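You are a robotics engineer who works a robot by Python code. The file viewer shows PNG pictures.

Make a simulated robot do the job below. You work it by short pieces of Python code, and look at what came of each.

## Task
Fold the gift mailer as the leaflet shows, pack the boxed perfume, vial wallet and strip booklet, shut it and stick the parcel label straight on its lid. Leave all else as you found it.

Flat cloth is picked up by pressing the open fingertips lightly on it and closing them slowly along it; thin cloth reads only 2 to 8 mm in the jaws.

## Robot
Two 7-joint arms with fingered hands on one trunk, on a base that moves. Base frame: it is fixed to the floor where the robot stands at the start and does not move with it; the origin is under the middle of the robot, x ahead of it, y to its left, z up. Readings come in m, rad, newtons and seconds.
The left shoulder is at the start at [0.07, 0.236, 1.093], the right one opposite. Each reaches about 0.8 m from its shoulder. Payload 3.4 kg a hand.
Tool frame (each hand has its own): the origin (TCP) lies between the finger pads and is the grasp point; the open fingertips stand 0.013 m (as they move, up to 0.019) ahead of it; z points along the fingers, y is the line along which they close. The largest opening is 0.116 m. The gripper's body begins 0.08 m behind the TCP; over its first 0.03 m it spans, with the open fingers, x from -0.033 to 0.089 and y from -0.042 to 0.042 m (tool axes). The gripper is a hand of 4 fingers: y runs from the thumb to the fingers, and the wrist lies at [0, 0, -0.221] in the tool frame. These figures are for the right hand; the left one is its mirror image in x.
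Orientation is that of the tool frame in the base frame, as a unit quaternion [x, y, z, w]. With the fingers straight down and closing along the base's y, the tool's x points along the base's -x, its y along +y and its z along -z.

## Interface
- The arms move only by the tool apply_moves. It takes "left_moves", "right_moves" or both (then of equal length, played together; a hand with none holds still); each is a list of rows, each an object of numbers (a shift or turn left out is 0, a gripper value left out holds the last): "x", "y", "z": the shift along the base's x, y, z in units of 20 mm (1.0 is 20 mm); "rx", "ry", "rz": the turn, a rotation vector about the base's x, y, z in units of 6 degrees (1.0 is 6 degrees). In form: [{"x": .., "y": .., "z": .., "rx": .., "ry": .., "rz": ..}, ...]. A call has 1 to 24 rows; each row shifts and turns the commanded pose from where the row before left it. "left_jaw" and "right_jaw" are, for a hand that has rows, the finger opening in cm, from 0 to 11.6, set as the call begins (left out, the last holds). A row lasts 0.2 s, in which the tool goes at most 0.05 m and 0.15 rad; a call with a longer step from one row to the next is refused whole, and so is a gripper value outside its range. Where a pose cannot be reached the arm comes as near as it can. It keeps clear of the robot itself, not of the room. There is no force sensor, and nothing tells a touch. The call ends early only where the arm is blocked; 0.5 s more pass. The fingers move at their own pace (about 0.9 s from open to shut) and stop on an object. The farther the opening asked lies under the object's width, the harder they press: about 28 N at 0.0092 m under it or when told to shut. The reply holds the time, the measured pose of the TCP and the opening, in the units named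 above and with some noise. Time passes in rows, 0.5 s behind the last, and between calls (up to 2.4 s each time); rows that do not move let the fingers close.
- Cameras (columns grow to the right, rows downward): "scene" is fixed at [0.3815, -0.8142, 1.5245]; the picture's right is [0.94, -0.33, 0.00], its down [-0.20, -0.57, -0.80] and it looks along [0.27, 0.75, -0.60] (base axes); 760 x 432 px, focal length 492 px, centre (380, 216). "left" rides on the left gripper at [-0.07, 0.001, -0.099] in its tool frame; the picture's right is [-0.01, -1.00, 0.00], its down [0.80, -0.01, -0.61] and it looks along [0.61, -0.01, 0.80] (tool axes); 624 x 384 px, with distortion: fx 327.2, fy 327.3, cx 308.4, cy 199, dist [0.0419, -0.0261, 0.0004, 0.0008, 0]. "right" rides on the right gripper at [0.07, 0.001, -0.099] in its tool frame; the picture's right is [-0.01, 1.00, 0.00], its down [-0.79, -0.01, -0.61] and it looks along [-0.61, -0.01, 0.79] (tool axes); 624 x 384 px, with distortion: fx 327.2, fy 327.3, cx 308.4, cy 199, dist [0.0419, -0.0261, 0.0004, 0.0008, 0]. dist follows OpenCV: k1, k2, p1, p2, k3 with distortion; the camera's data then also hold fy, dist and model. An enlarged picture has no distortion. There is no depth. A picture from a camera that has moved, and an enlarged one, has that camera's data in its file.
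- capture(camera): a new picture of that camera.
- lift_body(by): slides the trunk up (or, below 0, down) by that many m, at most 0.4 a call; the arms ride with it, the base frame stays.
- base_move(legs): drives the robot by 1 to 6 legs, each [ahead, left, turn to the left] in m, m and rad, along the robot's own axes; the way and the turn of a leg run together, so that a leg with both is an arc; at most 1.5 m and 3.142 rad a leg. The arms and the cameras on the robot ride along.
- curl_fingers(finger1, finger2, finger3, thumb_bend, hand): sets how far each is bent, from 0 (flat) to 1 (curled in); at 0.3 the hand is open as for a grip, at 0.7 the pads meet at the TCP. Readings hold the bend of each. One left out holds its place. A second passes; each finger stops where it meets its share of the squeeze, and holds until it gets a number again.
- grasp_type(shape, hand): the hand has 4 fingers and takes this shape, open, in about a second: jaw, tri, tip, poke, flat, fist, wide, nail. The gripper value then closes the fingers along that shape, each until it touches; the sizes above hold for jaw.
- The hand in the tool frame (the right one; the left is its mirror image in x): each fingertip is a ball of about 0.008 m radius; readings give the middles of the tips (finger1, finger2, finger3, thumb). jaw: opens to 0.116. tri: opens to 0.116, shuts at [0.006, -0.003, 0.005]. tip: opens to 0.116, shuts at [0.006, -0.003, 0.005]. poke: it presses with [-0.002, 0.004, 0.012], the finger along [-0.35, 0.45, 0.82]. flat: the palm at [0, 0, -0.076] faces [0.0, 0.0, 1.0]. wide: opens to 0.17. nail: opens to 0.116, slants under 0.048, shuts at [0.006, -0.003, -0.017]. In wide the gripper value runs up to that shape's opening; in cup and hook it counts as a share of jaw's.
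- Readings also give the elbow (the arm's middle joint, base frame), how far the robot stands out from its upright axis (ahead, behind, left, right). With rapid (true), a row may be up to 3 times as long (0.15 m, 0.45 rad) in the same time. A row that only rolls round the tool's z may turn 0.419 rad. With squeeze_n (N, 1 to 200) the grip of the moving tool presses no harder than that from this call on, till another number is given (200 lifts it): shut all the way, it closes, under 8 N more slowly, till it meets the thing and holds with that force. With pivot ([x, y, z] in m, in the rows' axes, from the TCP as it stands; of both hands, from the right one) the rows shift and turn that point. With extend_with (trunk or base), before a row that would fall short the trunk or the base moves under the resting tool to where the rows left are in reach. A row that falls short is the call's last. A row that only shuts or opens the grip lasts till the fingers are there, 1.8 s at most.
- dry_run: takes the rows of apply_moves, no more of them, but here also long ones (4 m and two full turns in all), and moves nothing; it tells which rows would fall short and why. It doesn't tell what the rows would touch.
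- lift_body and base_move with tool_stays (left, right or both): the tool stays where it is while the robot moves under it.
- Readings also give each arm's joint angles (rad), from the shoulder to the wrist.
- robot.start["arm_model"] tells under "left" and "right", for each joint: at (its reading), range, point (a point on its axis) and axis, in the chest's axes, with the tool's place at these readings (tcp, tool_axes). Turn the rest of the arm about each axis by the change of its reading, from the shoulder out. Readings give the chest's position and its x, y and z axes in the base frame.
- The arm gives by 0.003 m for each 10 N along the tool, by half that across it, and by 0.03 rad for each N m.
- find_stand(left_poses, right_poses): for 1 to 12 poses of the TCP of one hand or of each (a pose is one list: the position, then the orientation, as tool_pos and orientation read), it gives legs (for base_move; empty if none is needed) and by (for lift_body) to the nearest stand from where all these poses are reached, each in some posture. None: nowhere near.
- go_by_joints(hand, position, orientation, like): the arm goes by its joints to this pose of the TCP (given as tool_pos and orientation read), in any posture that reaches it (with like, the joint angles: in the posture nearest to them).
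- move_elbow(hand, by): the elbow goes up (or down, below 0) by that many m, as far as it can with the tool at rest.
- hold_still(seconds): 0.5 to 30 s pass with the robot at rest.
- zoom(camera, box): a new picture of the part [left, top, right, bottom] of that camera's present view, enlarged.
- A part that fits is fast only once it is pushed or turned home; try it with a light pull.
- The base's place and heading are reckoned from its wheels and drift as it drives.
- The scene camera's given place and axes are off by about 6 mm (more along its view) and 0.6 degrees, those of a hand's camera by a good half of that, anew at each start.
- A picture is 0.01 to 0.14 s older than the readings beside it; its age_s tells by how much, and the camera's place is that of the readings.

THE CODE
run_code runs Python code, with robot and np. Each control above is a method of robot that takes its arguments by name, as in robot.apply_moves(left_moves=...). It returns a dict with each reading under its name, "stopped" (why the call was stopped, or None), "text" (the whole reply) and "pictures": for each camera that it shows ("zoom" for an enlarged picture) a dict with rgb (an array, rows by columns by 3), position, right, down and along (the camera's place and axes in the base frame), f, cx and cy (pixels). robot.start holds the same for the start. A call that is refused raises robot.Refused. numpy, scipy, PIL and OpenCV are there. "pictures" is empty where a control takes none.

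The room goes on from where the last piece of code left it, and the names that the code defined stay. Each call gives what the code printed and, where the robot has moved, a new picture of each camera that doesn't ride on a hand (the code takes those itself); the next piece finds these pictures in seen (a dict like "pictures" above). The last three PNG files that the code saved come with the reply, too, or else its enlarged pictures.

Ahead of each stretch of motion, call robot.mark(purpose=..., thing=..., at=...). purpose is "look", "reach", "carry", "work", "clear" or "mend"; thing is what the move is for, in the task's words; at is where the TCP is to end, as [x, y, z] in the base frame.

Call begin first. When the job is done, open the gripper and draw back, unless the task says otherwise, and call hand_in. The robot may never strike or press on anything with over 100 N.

Request:
begin()

```text
The code runs in /workdir/runs/start0.
clock: 0.0
left_tool_pos: [0.4109, 0.3022, 0.9576]
left_orientation: [-0.001, 1.0, 0.0, -0.001]
left_width: 0.1158
left_shape: jaw
left_bend: [0.3, 0.3, 0.3, 0.3]
left_fingertips: [[-0.019, 0.0656, 0.0049], [0.0187, 0.0661, 0.0048], [0.0191, -0.066, 0.0046], [-0.0187, -0.0665, 0.0053]]
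left_joint angles: [1.073, 1.145, -0.717, 2.023, 1.555, -2.009, 2.36]
left_elbow: [0.1958, 0.4785, 1.0481]
right_tool_pos: [0.3816, -0.4086, 0.935]
right_orientation: [0.0, 1.0, 0.0, -0.001]
right_width: 0.116
right_shape: jaw
right_bend: [0.3, 0.3, 0.3, 0.3]
right_fingertips: [[0.0189, 0.0657, 0.0044], [-0.0184, 0.0656, 0.0055], [-0.0191, -0.0661, 0.0053], [0.0187, -0.0656, 0.0052]]
right_joint angles: [0.782, 1.571, -0.581, 2.005, 1.656, -1.752, -1.129]
right_elbow: [0.0973, -0.5088, 1.0984]
trunk travel left (down, up): [-0.6, 0.34]
robot x, y, heading: [-0.0018, -0.0003, 0.002]
stands out: [0.507, 0.263, 0.552, 0.571]
chest position: [0.002, -0.0006, 1.0932]
chest axes: [[1.0, 0.0, -0.002], [0.0, 1.0, 0.0003], [0.002, -0.0003, 1.0]]
at 0 s; pictures: scene
```

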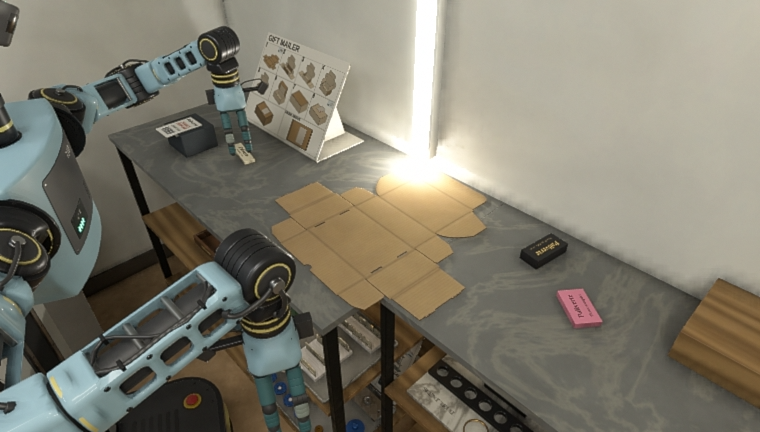

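```python
from PIL import Image
import os, json
print(os.getcwd())
def save(p,name,scale=1):
    im=Image.fromarray(p['rgb'] if isinstance(p,dict) else p)
    if scale!=1: im=im.resize((int(im.width*scale),int(im.height*scale)),Image.LANCZOS)
    im.save(name)
r=robot.zoom(camera='scene',box=[240,25,370,170])
print(r['text'])
z1=r['pictures']['zoom']; print(z1['rgb'].shape)
save(z1,'leaflet.png')
r=robot.zoom(camera='scene',box=[260,150,500,330])
z2=r['pictures']['zoom']; save(z2,'blank.png')
print(robot.start.keys())
print(robot.start['arm_model'])
```

```text
/workdir/runs/start0
2.98 times; it has an f, cx and cy of its own
(432, 760, 3)
dict_keys(['stopped', 'text', 'clock', 'left_tool_pos', 'left_orientation', 'left_width', 'left_shape', 'left_bend', 'left_fingertips', 'left_joint angles', 'left_elbow', 'right_tool_pos', 'right_orientation', 'right_width', 'right_shape', 'right_bend', 'right_fingertips', 'right_joint angles', 'right_elbow', 'trunk travel left (down, up)', 'robot x, y, heading', 'stands out', 'chest position', 'chest axes', 'pictures', 'arm_model'])
{'left': {'at': [1.07355, 1.14424, -0.71716, 2.02231, 1.55561, -2.00957, 2.35899], 'range': [[-1.15192, 2.96706], [-0.40143, 2.56563], [-2.56563, 2.56563], [0.03491, 2.51327], [-2.86234, 2.86234], [-2.00713, 2.00713], [-3.00197, 3.00197]], 'point': [[0.0679, 0.1695, 0.0002], [0.0679, 0.2364, 0.0002], [0.0977, 0.3111, -0.016], [0.1928, 0.4776, -0.0428], [0.2751, 0.4353, -0.0017], [0.4066, 0.3029, 0.0863], [0.4067, 0.3029, 0.0314]], 'axis': [[0.0, -1.0, 0.0003], [0.4753, 0.0003, 0.8798], [-0.364, -0.9104, 0.1969], [0.2914, -0.3121, -0.9043], [-0.6371, 0.6418, -0.4268], [-0.7091, -0.7051, -0.0019], [-0.0029, 0.0002, 1.0]], 'slides': [False, False, False, False, False, False, False], 'tcp': [0.4072, 0.3028,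 -0.1351], 'tool_axes': [[-1.0, 0.0, -0.0029], [0.0, 1.0, -0.0002], [0.0029, -0.0002, -1.0]]}, 'right': {'at': [0.78261, 1.57132, -0.58172, 2.00503, 1.65614, -1.75179, -1.12923], 'range': [[-1.15192, 2.96706], [-0.40143, 2.56563], [-2.56563, 2.56563], [0.03491, 2.51327], [-2.86234, 2.86234], [-2.00713, 2.00713], [-3.00197, 3.00197]], 'point': [[0.0678, -0.1689, 0.0003], [0.0678, -0.2358, 0.0003], [0.0678, -0.3178, 0.0003], [0.0958, -0.5093, 0.0063], [0.1939, -0.4945, 0.0264], [0.3774, -0.4077, 0.0641], [0.3775, -0.4077, 0.0091]], 'axis': [[0.0, -1.0, 0.0003], [-0.7077, -0.0002, -0.7066], [-0.0004, -1.0, 0.0007], [-0.2015, 0.0007, 0.9795], [0.8888, 0.4204, 0.1825], [0.4274, -0.9041, 0.0015], [0.0029, -0.0003, -1.0]], 'slides': [False, False, False, False, False, False, False], 'tcp': [0.378, -0.4077, -0.1573], 'tool_axes': [[-1.0, 0.0001, -0.0029], [0.0001, 1.0, -0.0003], [0.0029, -0.0003, -1.0]]}}
at 0 s; pictures: leaflet.png, blank.png
```

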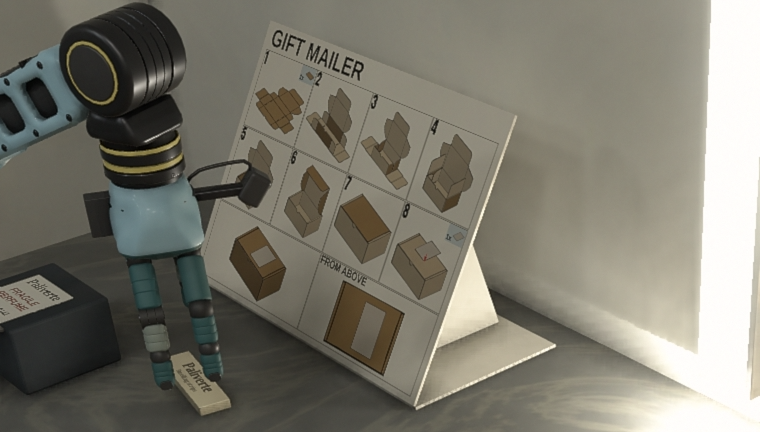

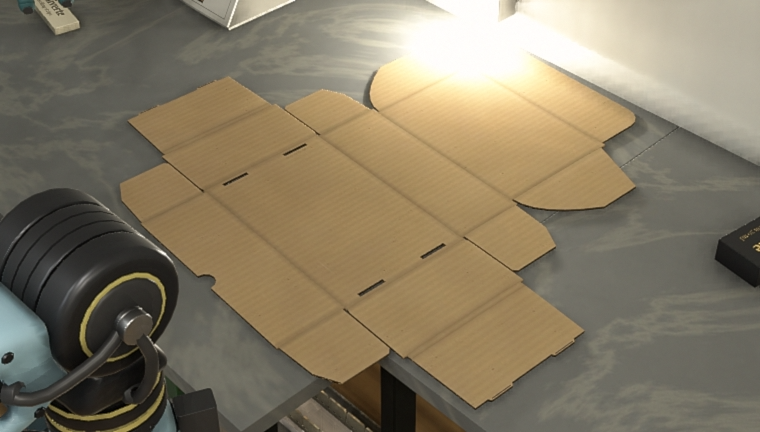

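```python
r=robot.zoom(camera='scene',box=[250,35,350,92]); za=r['pictures']['zoom']; save(za,'la.png',1.6)
r=robot.zoom(camera='scene',box=[245,75,345,132]); zb=r['pictures']['zoom']; save(zb,'lb.png',1.6)
r=robot.zoom(camera='scene',box=[245,100,345,157]); zc=r['pictures']['zoom']; save(zc,'lc.png',1.6)
print(r['text'])
```

```text
7.58 times; it has an f, cx and cy of its own
at 0 s; pictures: la.png, lb.png, lc.png
```

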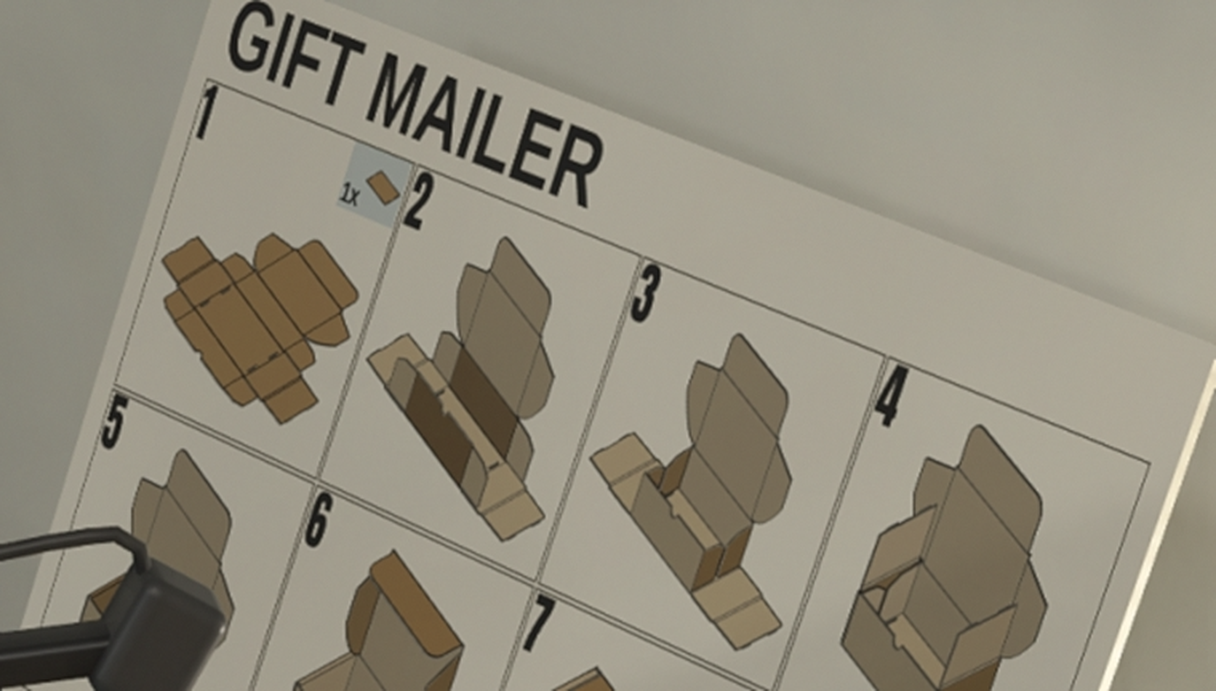

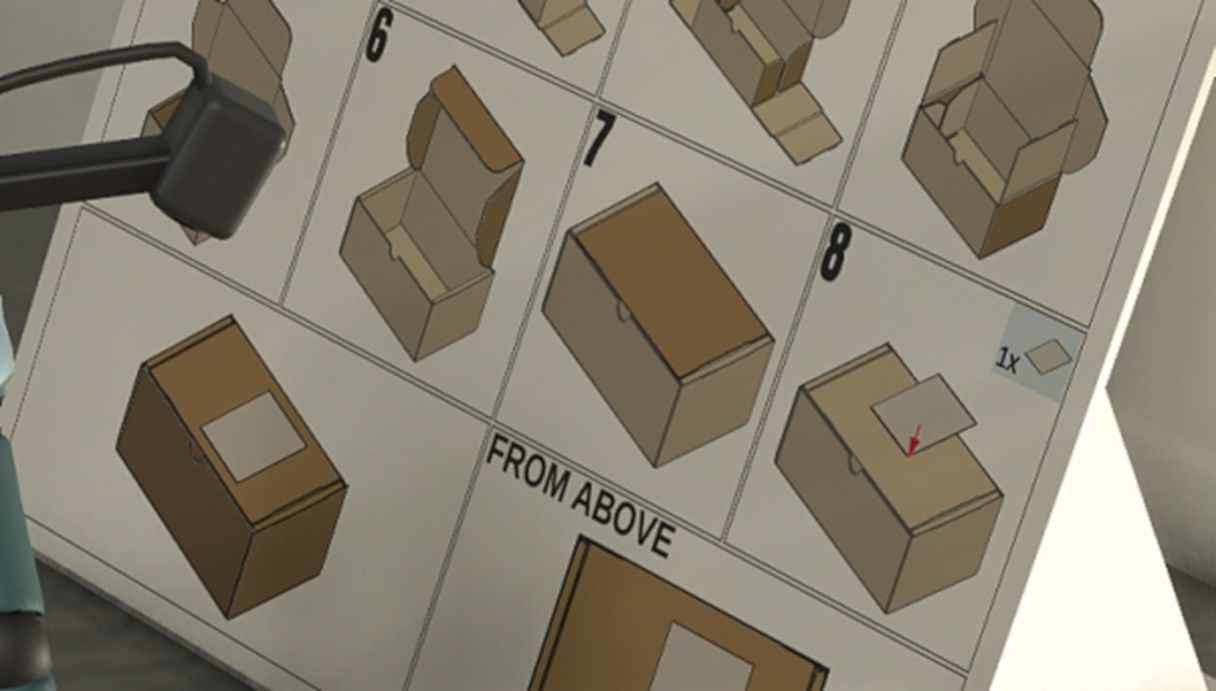

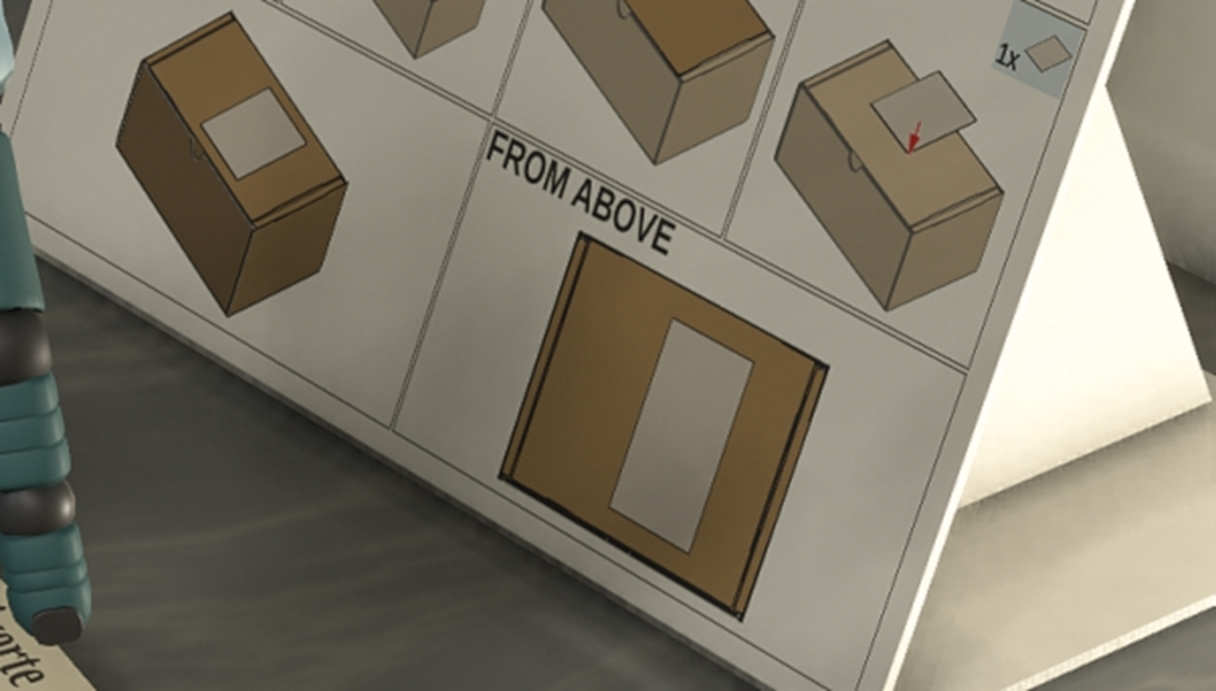

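```python
cl=robot.capture(camera='left')['pictures']['left']; save(cl,'cl.png',1.6)
cr=robot.capture(camera='right')['pictures']['right']; save(cr,'cr.png',1.6)
cs=robot.capture(camera='scene')['pictures']['scene']; save(cs,'cs.png',1.8)
for p in (cl,cr,cs): print({k:v for k,v in p.items() if k!='rgb'})
```

```text
{'position': array([0.4815, 0.3032, 1.0548]), 'right': array([ 7.9e-03, -1.0e+00, -9.0e-04]), 'down': array([-0.795 , -0.0067,  0.6065]), 'along': array([-0.6065, -0.004 , -0.795 ]), 'f': 327.2, 'cx': 308.4, 'cy': 199.0, 'fy': 327.3, 'dist': array([ 0.0419, -0.0261,  0.0004,  0.0008,  0.    ]), 'model': 'radial', 'age_s': 0.023}
{'position': array([ 0.312 , -0.4074,  1.0317]), 'right': array([8.9e-03, 1.0e+00, 9.0e-04]), 'down': array([ 0.7954, -0.0076,  0.6061]), 'along': array([ 0.6061, -0.0047, -0.7954]), 'f': 327.2, 'cx': 308.4, 'cy': 199.0, 'fy': 327.3, 'dist': array([ 0.0419, -0.0261,  0.0004,  0.0008,  0.    ]), 'model': 'radial', 'age_s': 0.05}
{'position': array([ 0.3815, -0.8142,  1.5245]), 'right': array([ 0.9422, -0.3349,  0.    ]), 'down': array([-0.2018, -0.5677, -0.7981]), 'along': array([ 0.2673,  0.752 , -0.6025]), 'f': 491.6, 'cx': 380.0, 'cy': 216.0, 'age_s': 0.119}
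at 0 s; pictures: cl.png, cr.png, cs.png
```

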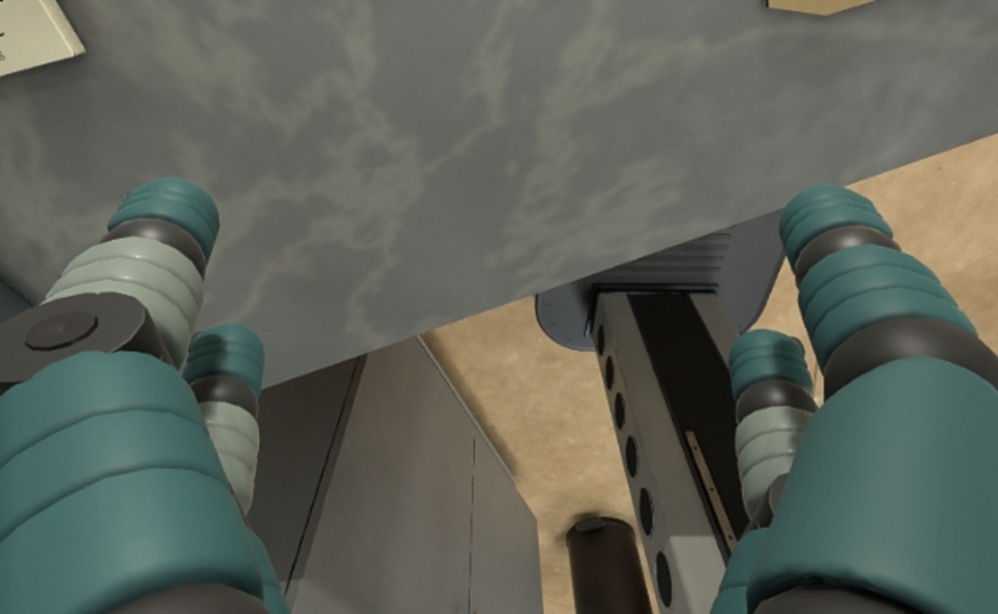

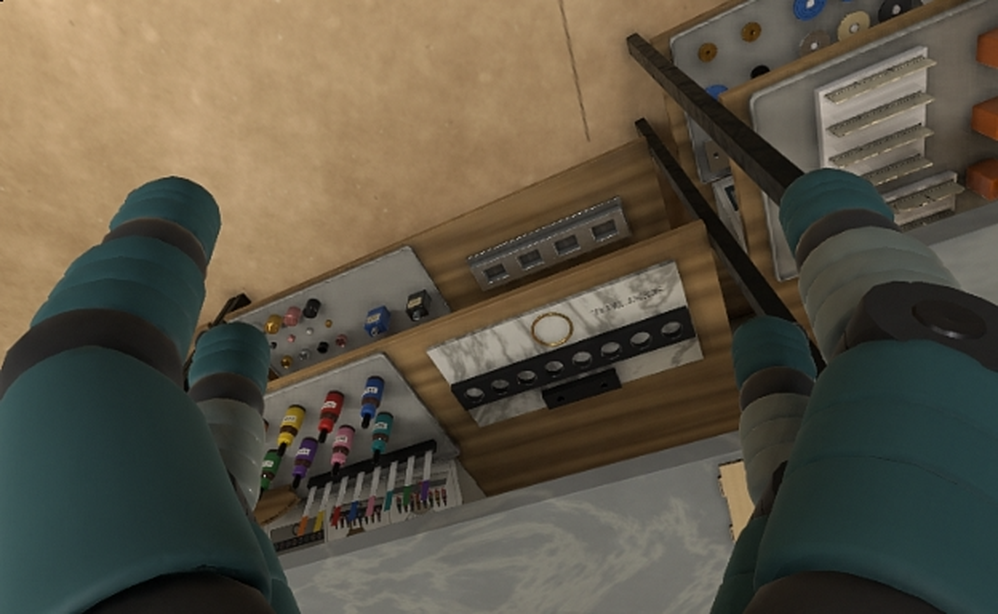

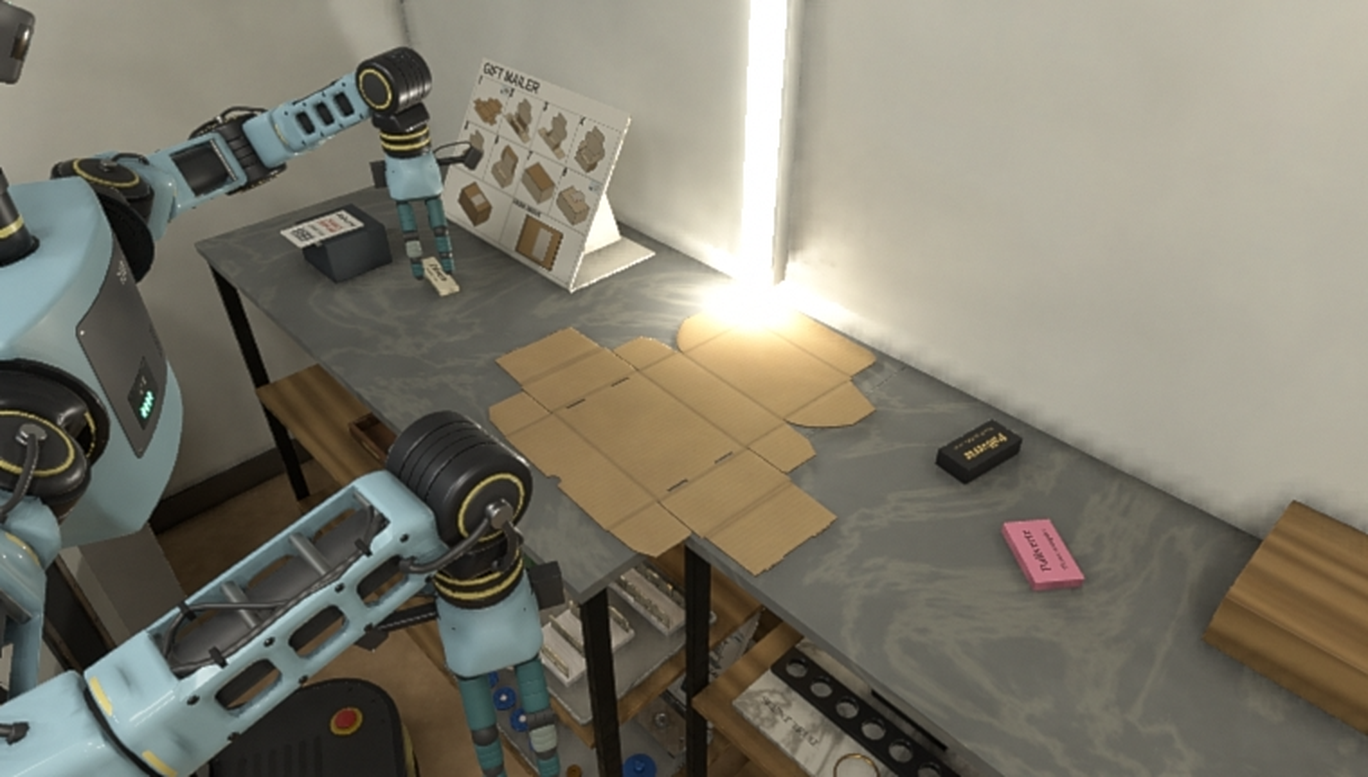

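```python
import cv2
def ray(p,u,v):
    if 'dist' in p and p.get('dist') is not None and np.any(p['dist']):
        K=np.array([[p['f'],0,p['cx']],[0,p.get('fy',p['f']),p['cy']],[0,0,1]])
        n=cv2.undistortPoints(np.array([[[u,v]]],float),K,np.array(p['dist'],float))[0,0]
    else:
        n=((u-p['cx'])/p['f'],(v-p['cy'])/p.get('fy',p['f']))
    d=np.array(p['right'])*n[0]+np.array(p['down'])*n[1]+np.array(p['along'])
    return np.array(p['position']),d/np.linalg.norm(d)
def onz(p,u,v,z):
    o,d=ray(p,u,v); return o+d*(z-o[2])/d[2]
def proj(p,P):
    P=np.atleast_2d(P)-np.array(p['position'])
    c=np.stack([P@p['right'],P@p['down'],P@p['along']],1)
    x=c[:,0]/c[:,2]; y=c[:,1]/c[:,2]
    if p.get('dist') is not None and np.any(p['dist']):
        k1,k2,p1,p2,k3=p['dist']; r2=x*x+y*y; s=1+k1*r2+k2*r2*r2+k3*r2**3
        x,y=x*s+2*p1*x*y+p2*(r2+2*x*x), y*s+p1*(r2+2*y*y)+2*p2*x*y
    return np.stack([p['cx']+p['f']*x,p['cy']+p.get('fy',p['f'])*y],1)
def tri(obs):
    A=np.zeros((3,3));b=np.zeros(3);R=[]
    for p,u,v in obs:
        o,d=ray(p,u,v);M=np.eye(3)-np.outer(d,d);A+=M;b+=M@o;R.append((o,M))
    X=np.linalg.solve(A,b)
    return X,[round(float(np.linalg.norm(M@(X-o))),4) for o,M in R]
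def zoom(cam,box,name=None,scale=1):
    p=robot.zoom(camera=cam,box=[int(b) for b in box])['pictures']['zoom']
    if name: save(p,name,scale)
    return p
zA=zoom('scene',[145,100,272,172],'zA.png',1.6)
zB=zoom('scene',[505,220,632,340],'zB.png',1.6)
zC=zoom('left',[0,0,624,120],'zC.png',1.6)
print(zC['rgb'].shape,{k:v for k,v in zC.items() if k!='rgb'})
```

```text
(382, 624, 3) {'position': array([0.4815, 0.3032, 1.0548]), 'right': array([ 7.9e-03, -1.0e+00, -9.0e-04]), 'down': array([-0.795 , -0.0067,  0.6065]), 'along': array([-0.6065, -0.004 , -0.795 ]), 'f': 330.9, 'cx': 309.0, 'cy': 199.2, 'age_s': 0.023}
at 0 s; pictures: zA.png, zB.png, zC.png
```

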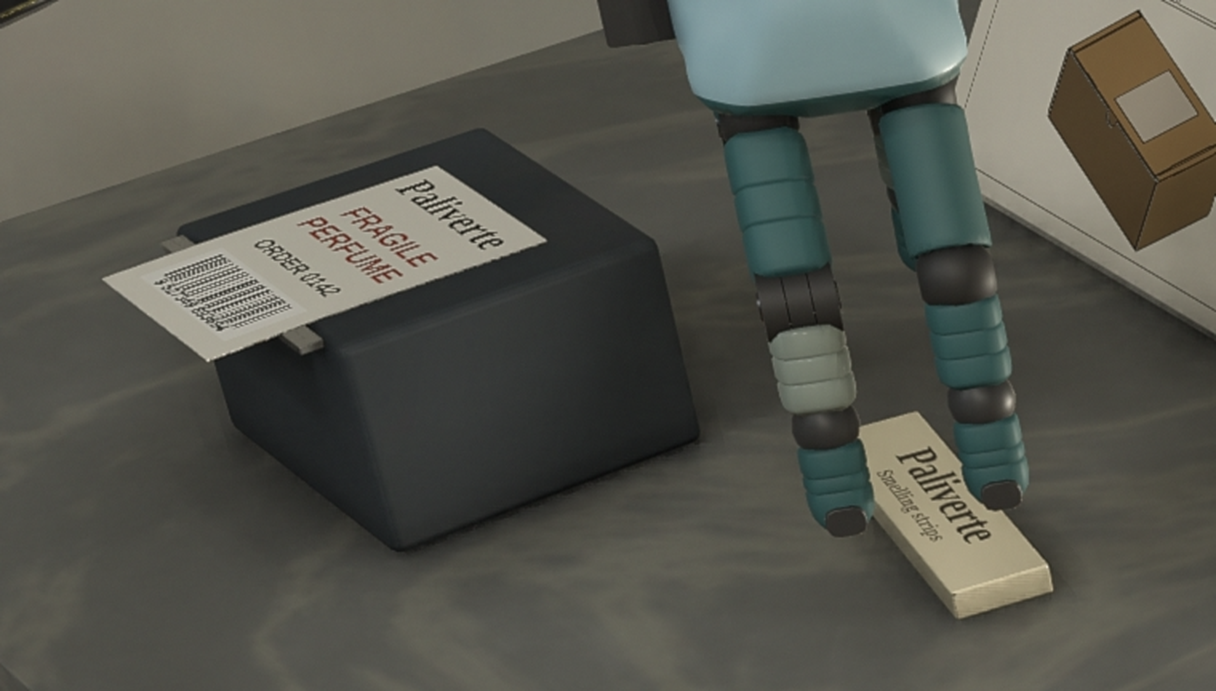

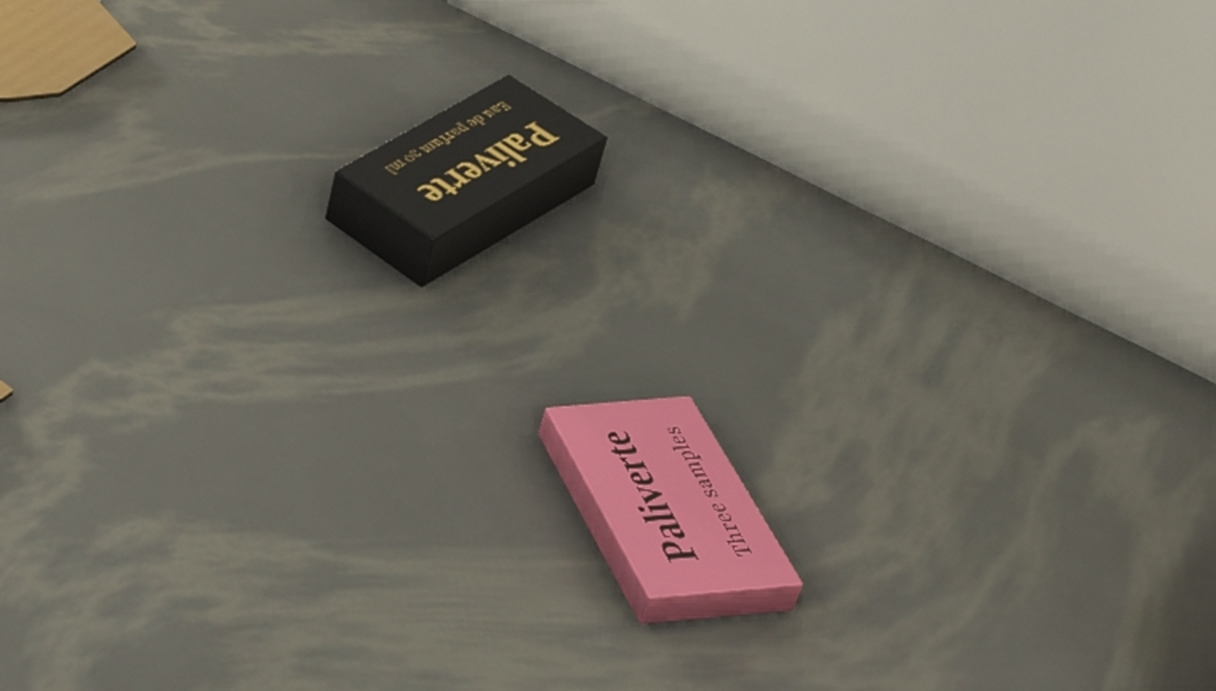

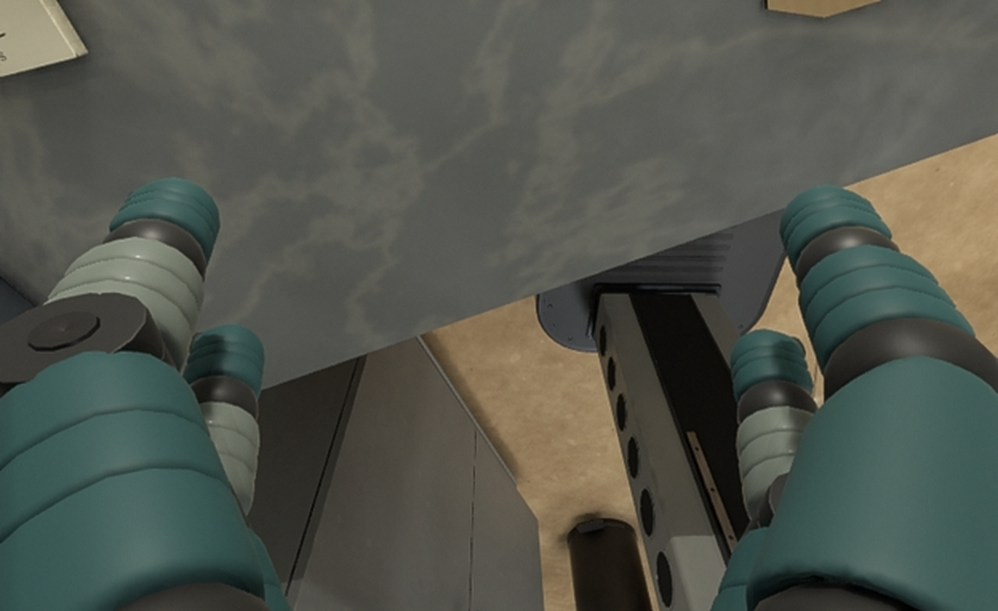

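```python
print(tri([(cl,87/1.6,53/1.6),(zA,960/1.6,618/1.6)]))
print(tri([(cl,768/1.6,8/1.6),(z2,120,185)]))
print(tri([(cl,826/1.6,15/1.6),(z2,121,199)]))
print(tri([(cr,720/1.6,466/1.6),(z2,476,407)]))
# check scene cam vs fingertip
from scipy.spatial.transform import Rotation as Rot
def tips(rd,h):
    R=Rot.from_quat(rd[h+'_orientation']).as_matrix()
    return np.array(rd[h+'_tool_pos'])+np.array(rd[h+'_fingertips'])@R.T
T=tips(robot.start,'left'); print(T); print(proj(zA,T)*1.6)
```

```text
(array([0.42538235, 0.50294939, 0.76808958]), [0.0002, 0.0002])
(array([0.44783242, 0.17514205, 0.76953739]), [0.0007, 0.0007])
(array([0.44505272, 0.14853936, 0.77207008]), [0.0003, 0.0003])
(array([ 0.67982897, -0.21789229,  0.75797941]), [0.0044, 0.0044])
[[0.42975892 0.36783786 0.95266214]
 [0.39205828 0.36826246 0.95283754]
 [0.39192288 0.23616192 0.95303808]
 [0.42972232 0.23573752 0.95226248]]
[[926.86532993 264.11504344]
 [780.55621816 284.86419786]
 [834.56614983 522.41539033]
 [993.91118034 499.91353468]]
at 0 s; pictures: none, as the robot has not moved
```

```python
def rect(pics,z,x0,x1,y0,y1,res=0.001,yaw=0.0,org=(0,0),grid=0.05):
    # image: up=+X', right=-Y'
    H=int(round((x1-x0)/res));W=int(round((y1-y0)/res))
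    X=x1-(np.arange(H)+.5)*res; Y=y1-(np.arange(W)+.5)*res
    XX,YY=np.meshgrid(X,Y,indexing='ij')
    c,s=np.cos(yaw),np.sin(yaw)
    P=np.stack([org[0]+c*XX-s*YY,org[1]+s*XX+c*YY,np.full_like(XX,z)],-1).reshape(-1,3)
    out=np.zeros((H,W,3),np.uint8)
    for p in pics:
        uv=proj(p,P).reshape(H,W,2).astype(np.float32)-0.5
        h,w=p['rgb'].shape[:2]
        dep=((P-p['position'])@p['along']).reshape(H,W)
        m=(uv[...,0]>=0)&(uv[...,0]<w-1)&(uv[...,1]>=0)&(uv[...,1]<h-1)&(dep>0)
        im=cv2.remap(p['rgb'],uv[...,0],uv[...,1],cv2.INTER_CUBIC)
        out[m]=im[m]
    if grid:
        for x in np.arange(np.ceil(x0/grid)*grid,x1,grid):
            r=int((x1-x)/res); out[r:r+1,::4]=(0,255,255); cv2.putText(out,'%.2f'%x,(2,r-2),0,0.4,(255,255,0),1)
        for y in np.arange(np.ceil(y0/grid)*grid,y1,grid):
            cc=int((y1-y)/res); out[::4,cc:cc+1]=(0,255,255); cv2.putText(out,'%.2f'%y,(cc+2,12),0,0.4,(255,255,0),1)
    return out
tiles=[zoom('scene',[x,y,x+127,y+72]) for x in (260,375) for y in (145,205,262)]
save(rect([cs]+tiles,0.77,0.2,1.15,-0.75,0.85,res=0.00125,grid=0.1),'top.png')
save(rect([cs]+tiles,0.772,0.38,1.05,-0.33,0.42,res=0.0006),'top2.png')
```

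```text
at 0 s; pictures: top.png, top2.png
```

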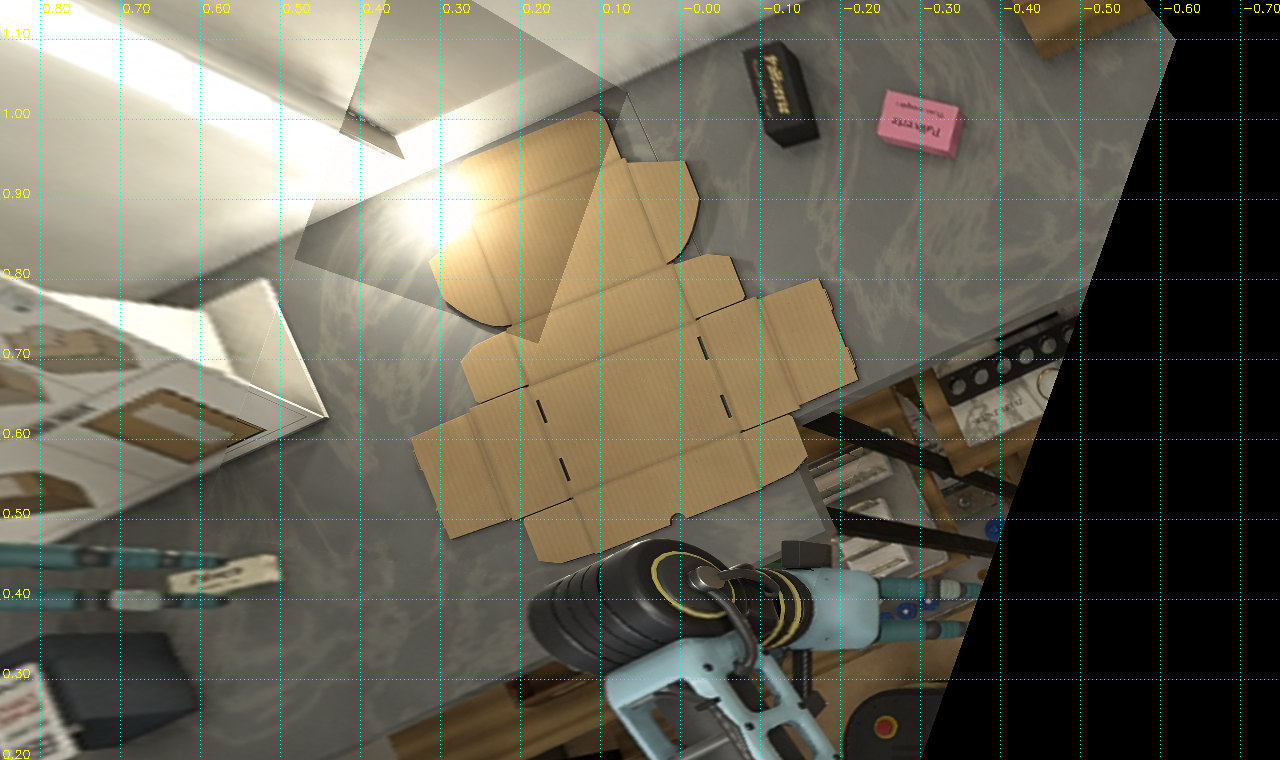

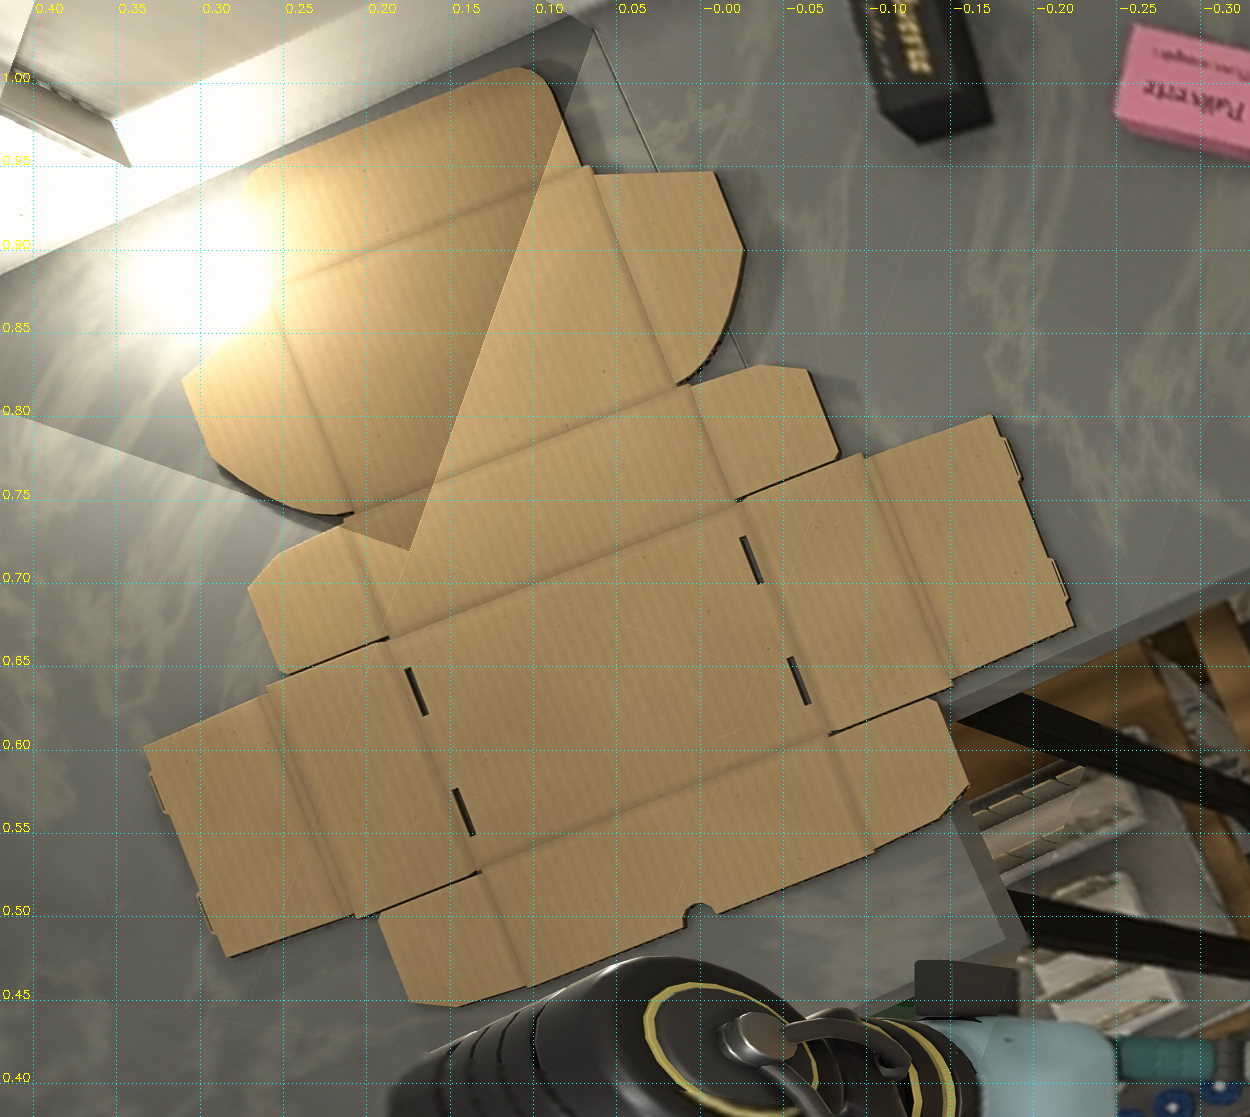

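```python
yaw0=np.radians(21.6); org0=(0.6376,0.0548)
save(rect([cs]+tiles,0.772,-0.24,0.44,-0.34,0.34,res=0.0006,yaw=yaw0,org=org0),'top2.png')
save(tiles[2],'t2.png',1.6); save(tiles[5],'t5.png',1.6)
```

```text
at 0 s; pictures: top2.png, t2.png, t5.png
```

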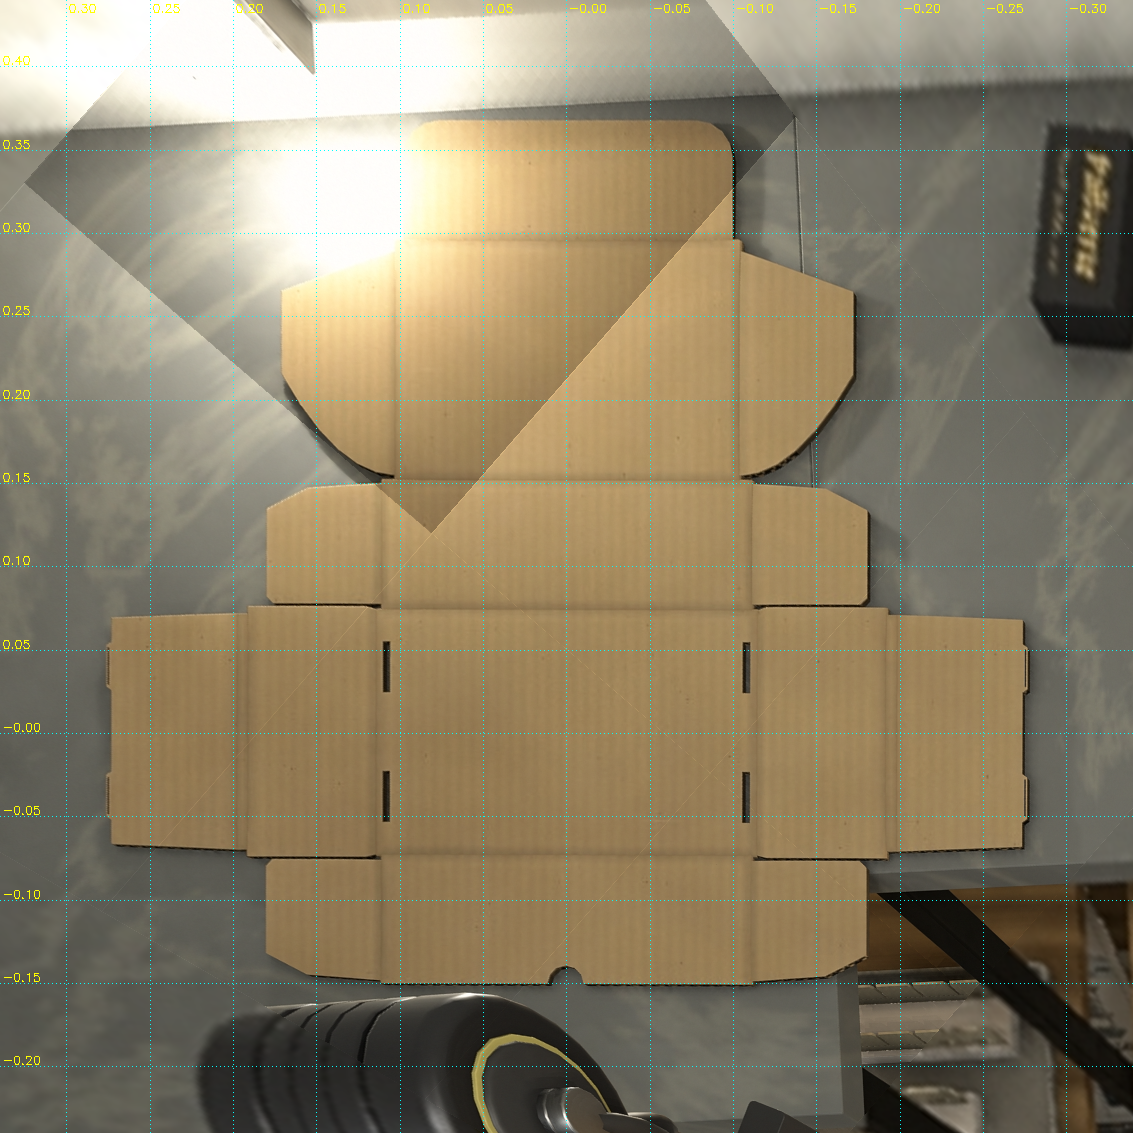

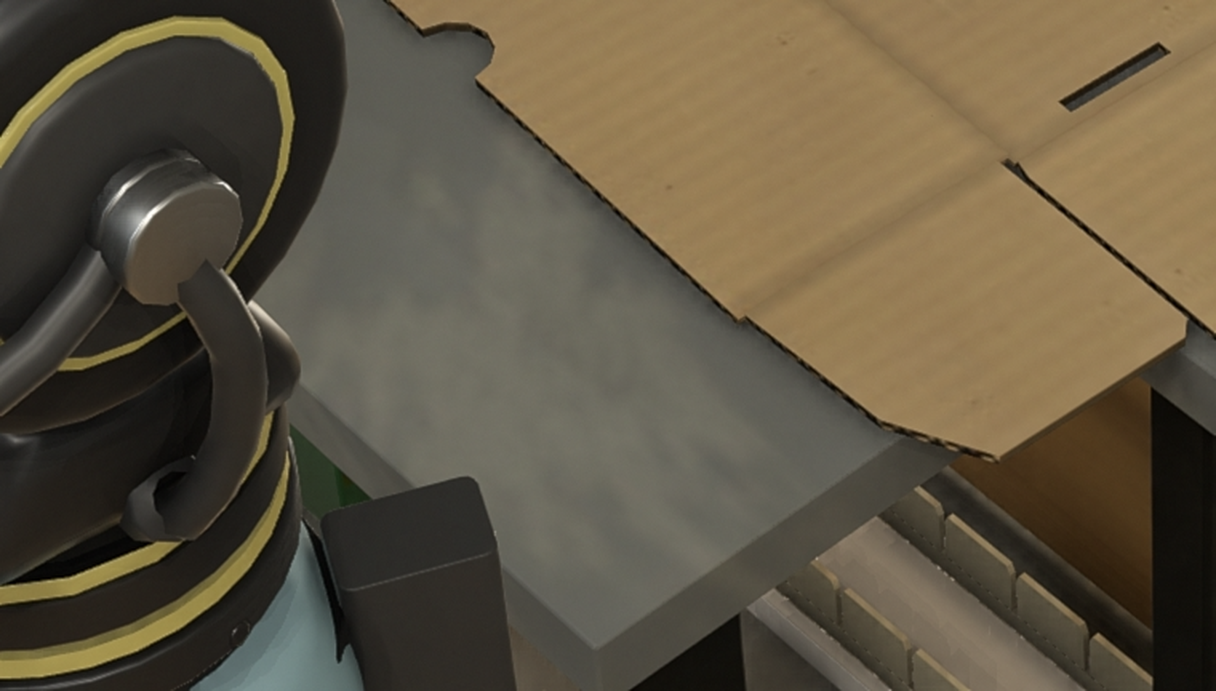

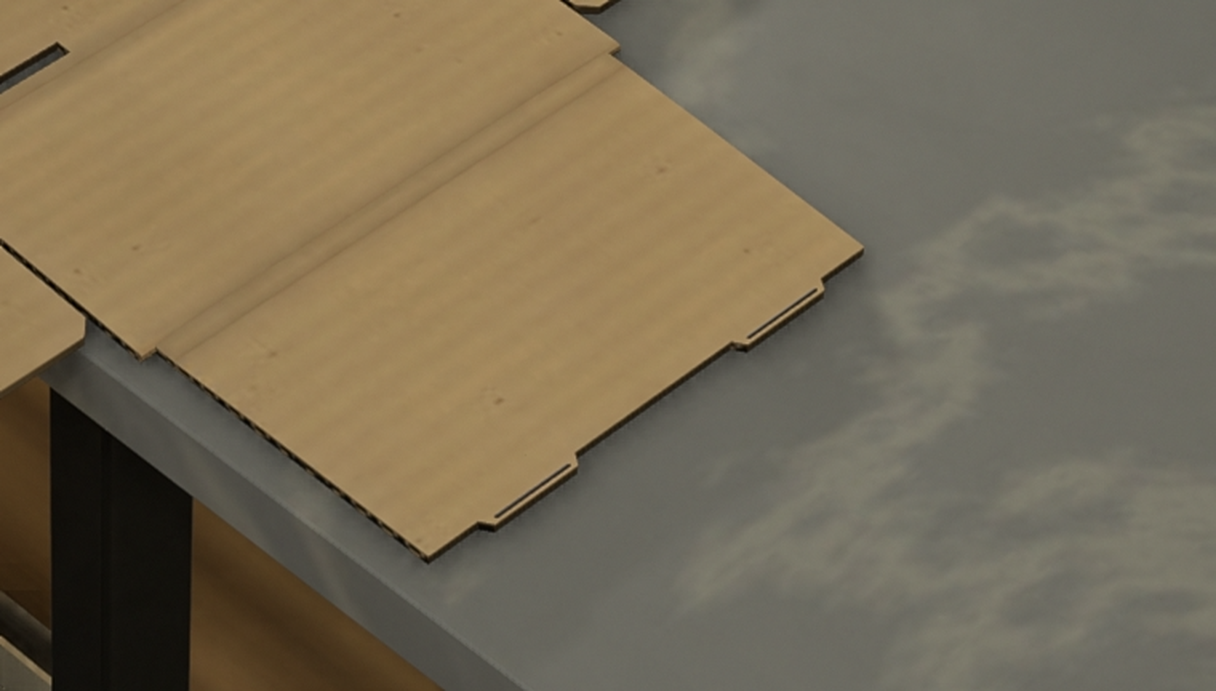

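```python
e1=zoom('scene',[400,180,500,245],'e1.png',1.6)
e2=zoom('scene',[265,170,365,240],'e2.png',1.6)
e3=zoom('scene',[295,245,395,315],'e3.png',1.6)
```

```text
at 0 s; pictures: e1.png, e2.png, e3.png
```

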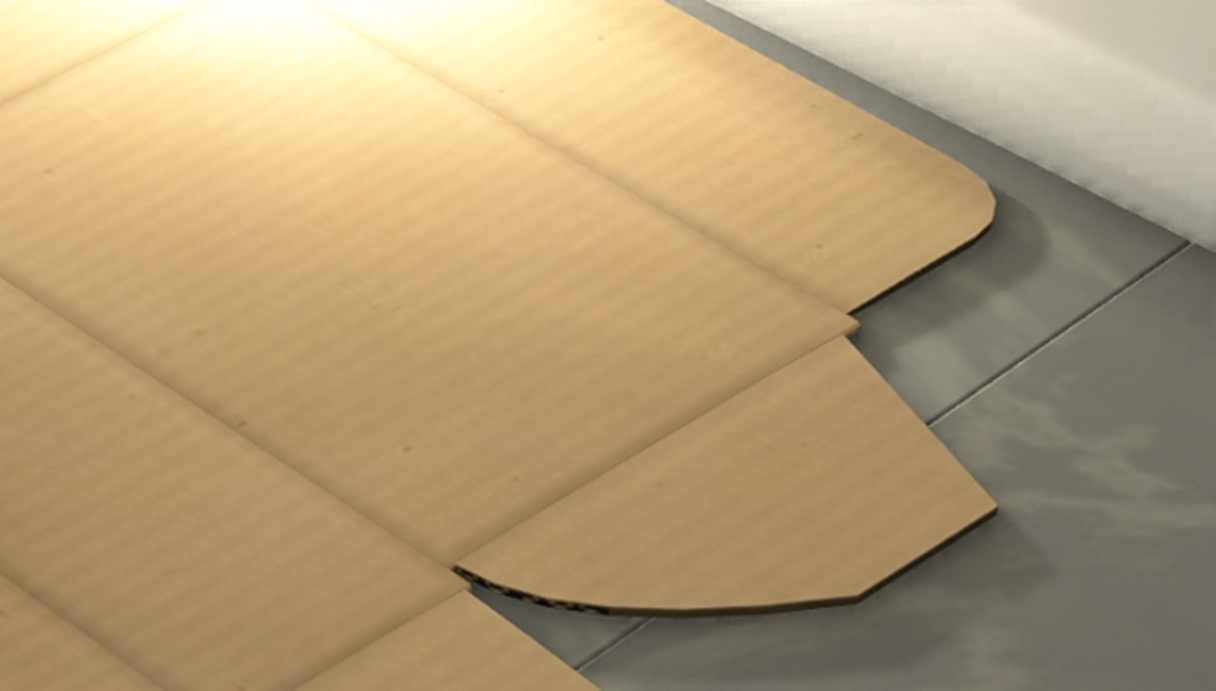

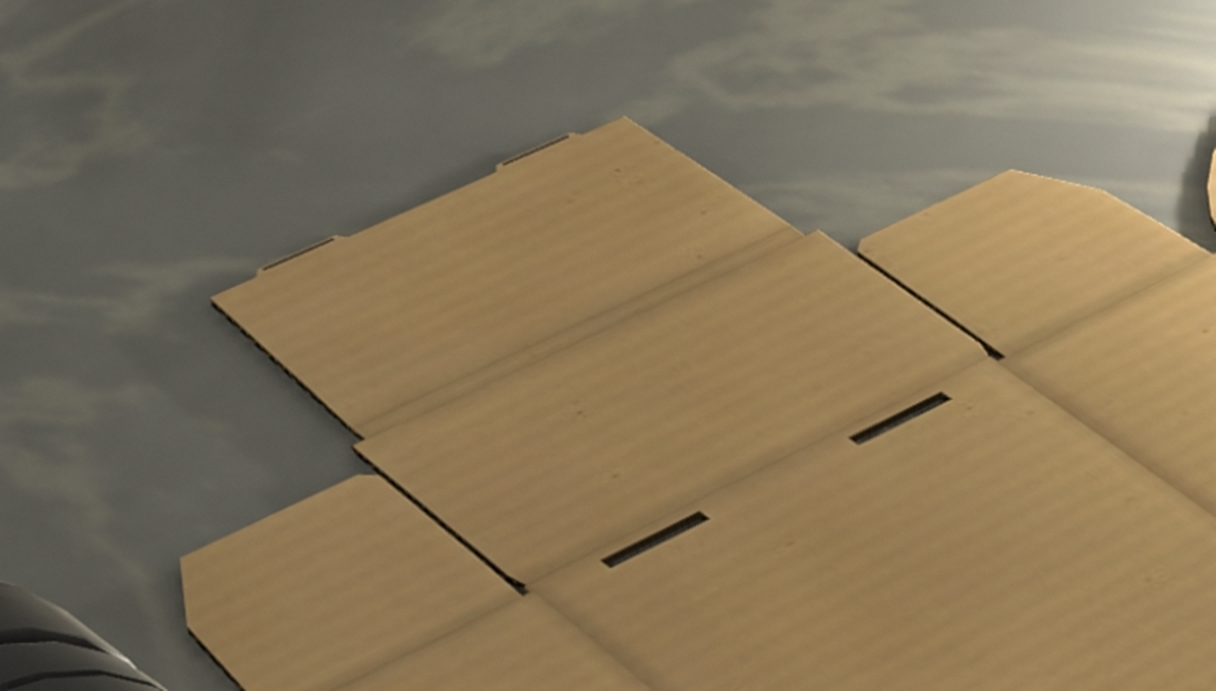

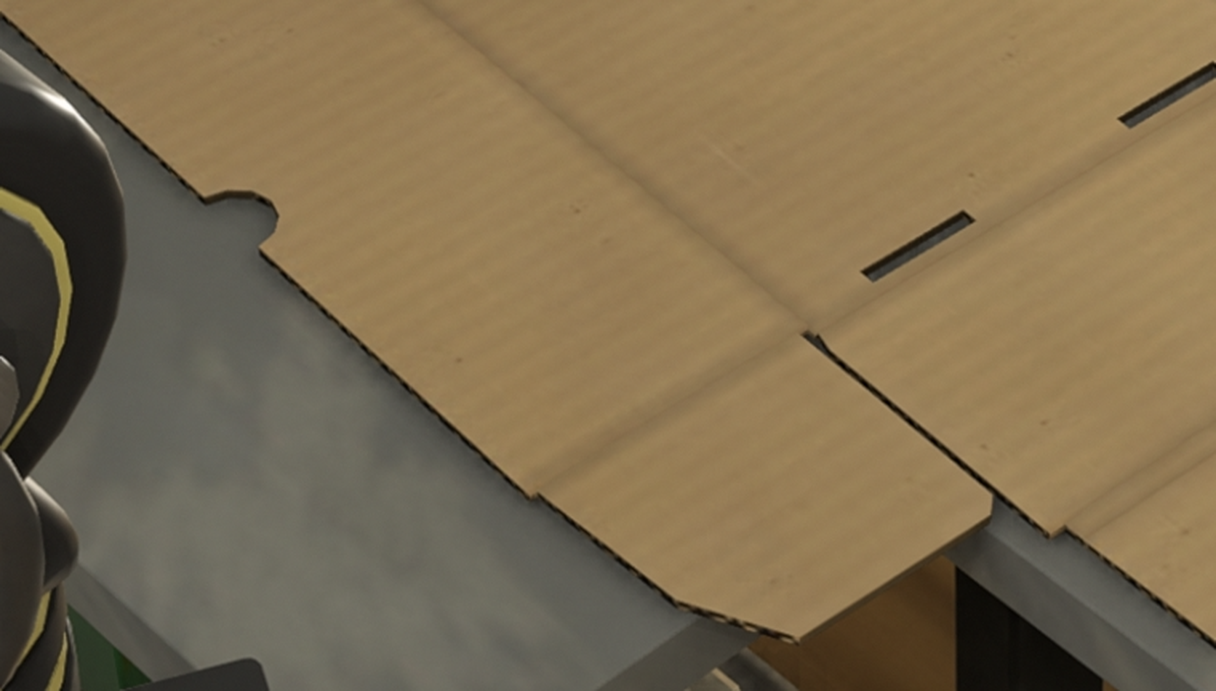

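```python
f1=zoom('scene',[215,115,265,165],'f1.png',1.6)
f2=zoom('scene',[200,300,360,432],'f2.png',1.6)
f3=zoom('right',[0,90,220,384],'f3.png',1.6)
```

```text
at 0 s; pictures: f1.png, f2.png, f3.png
```

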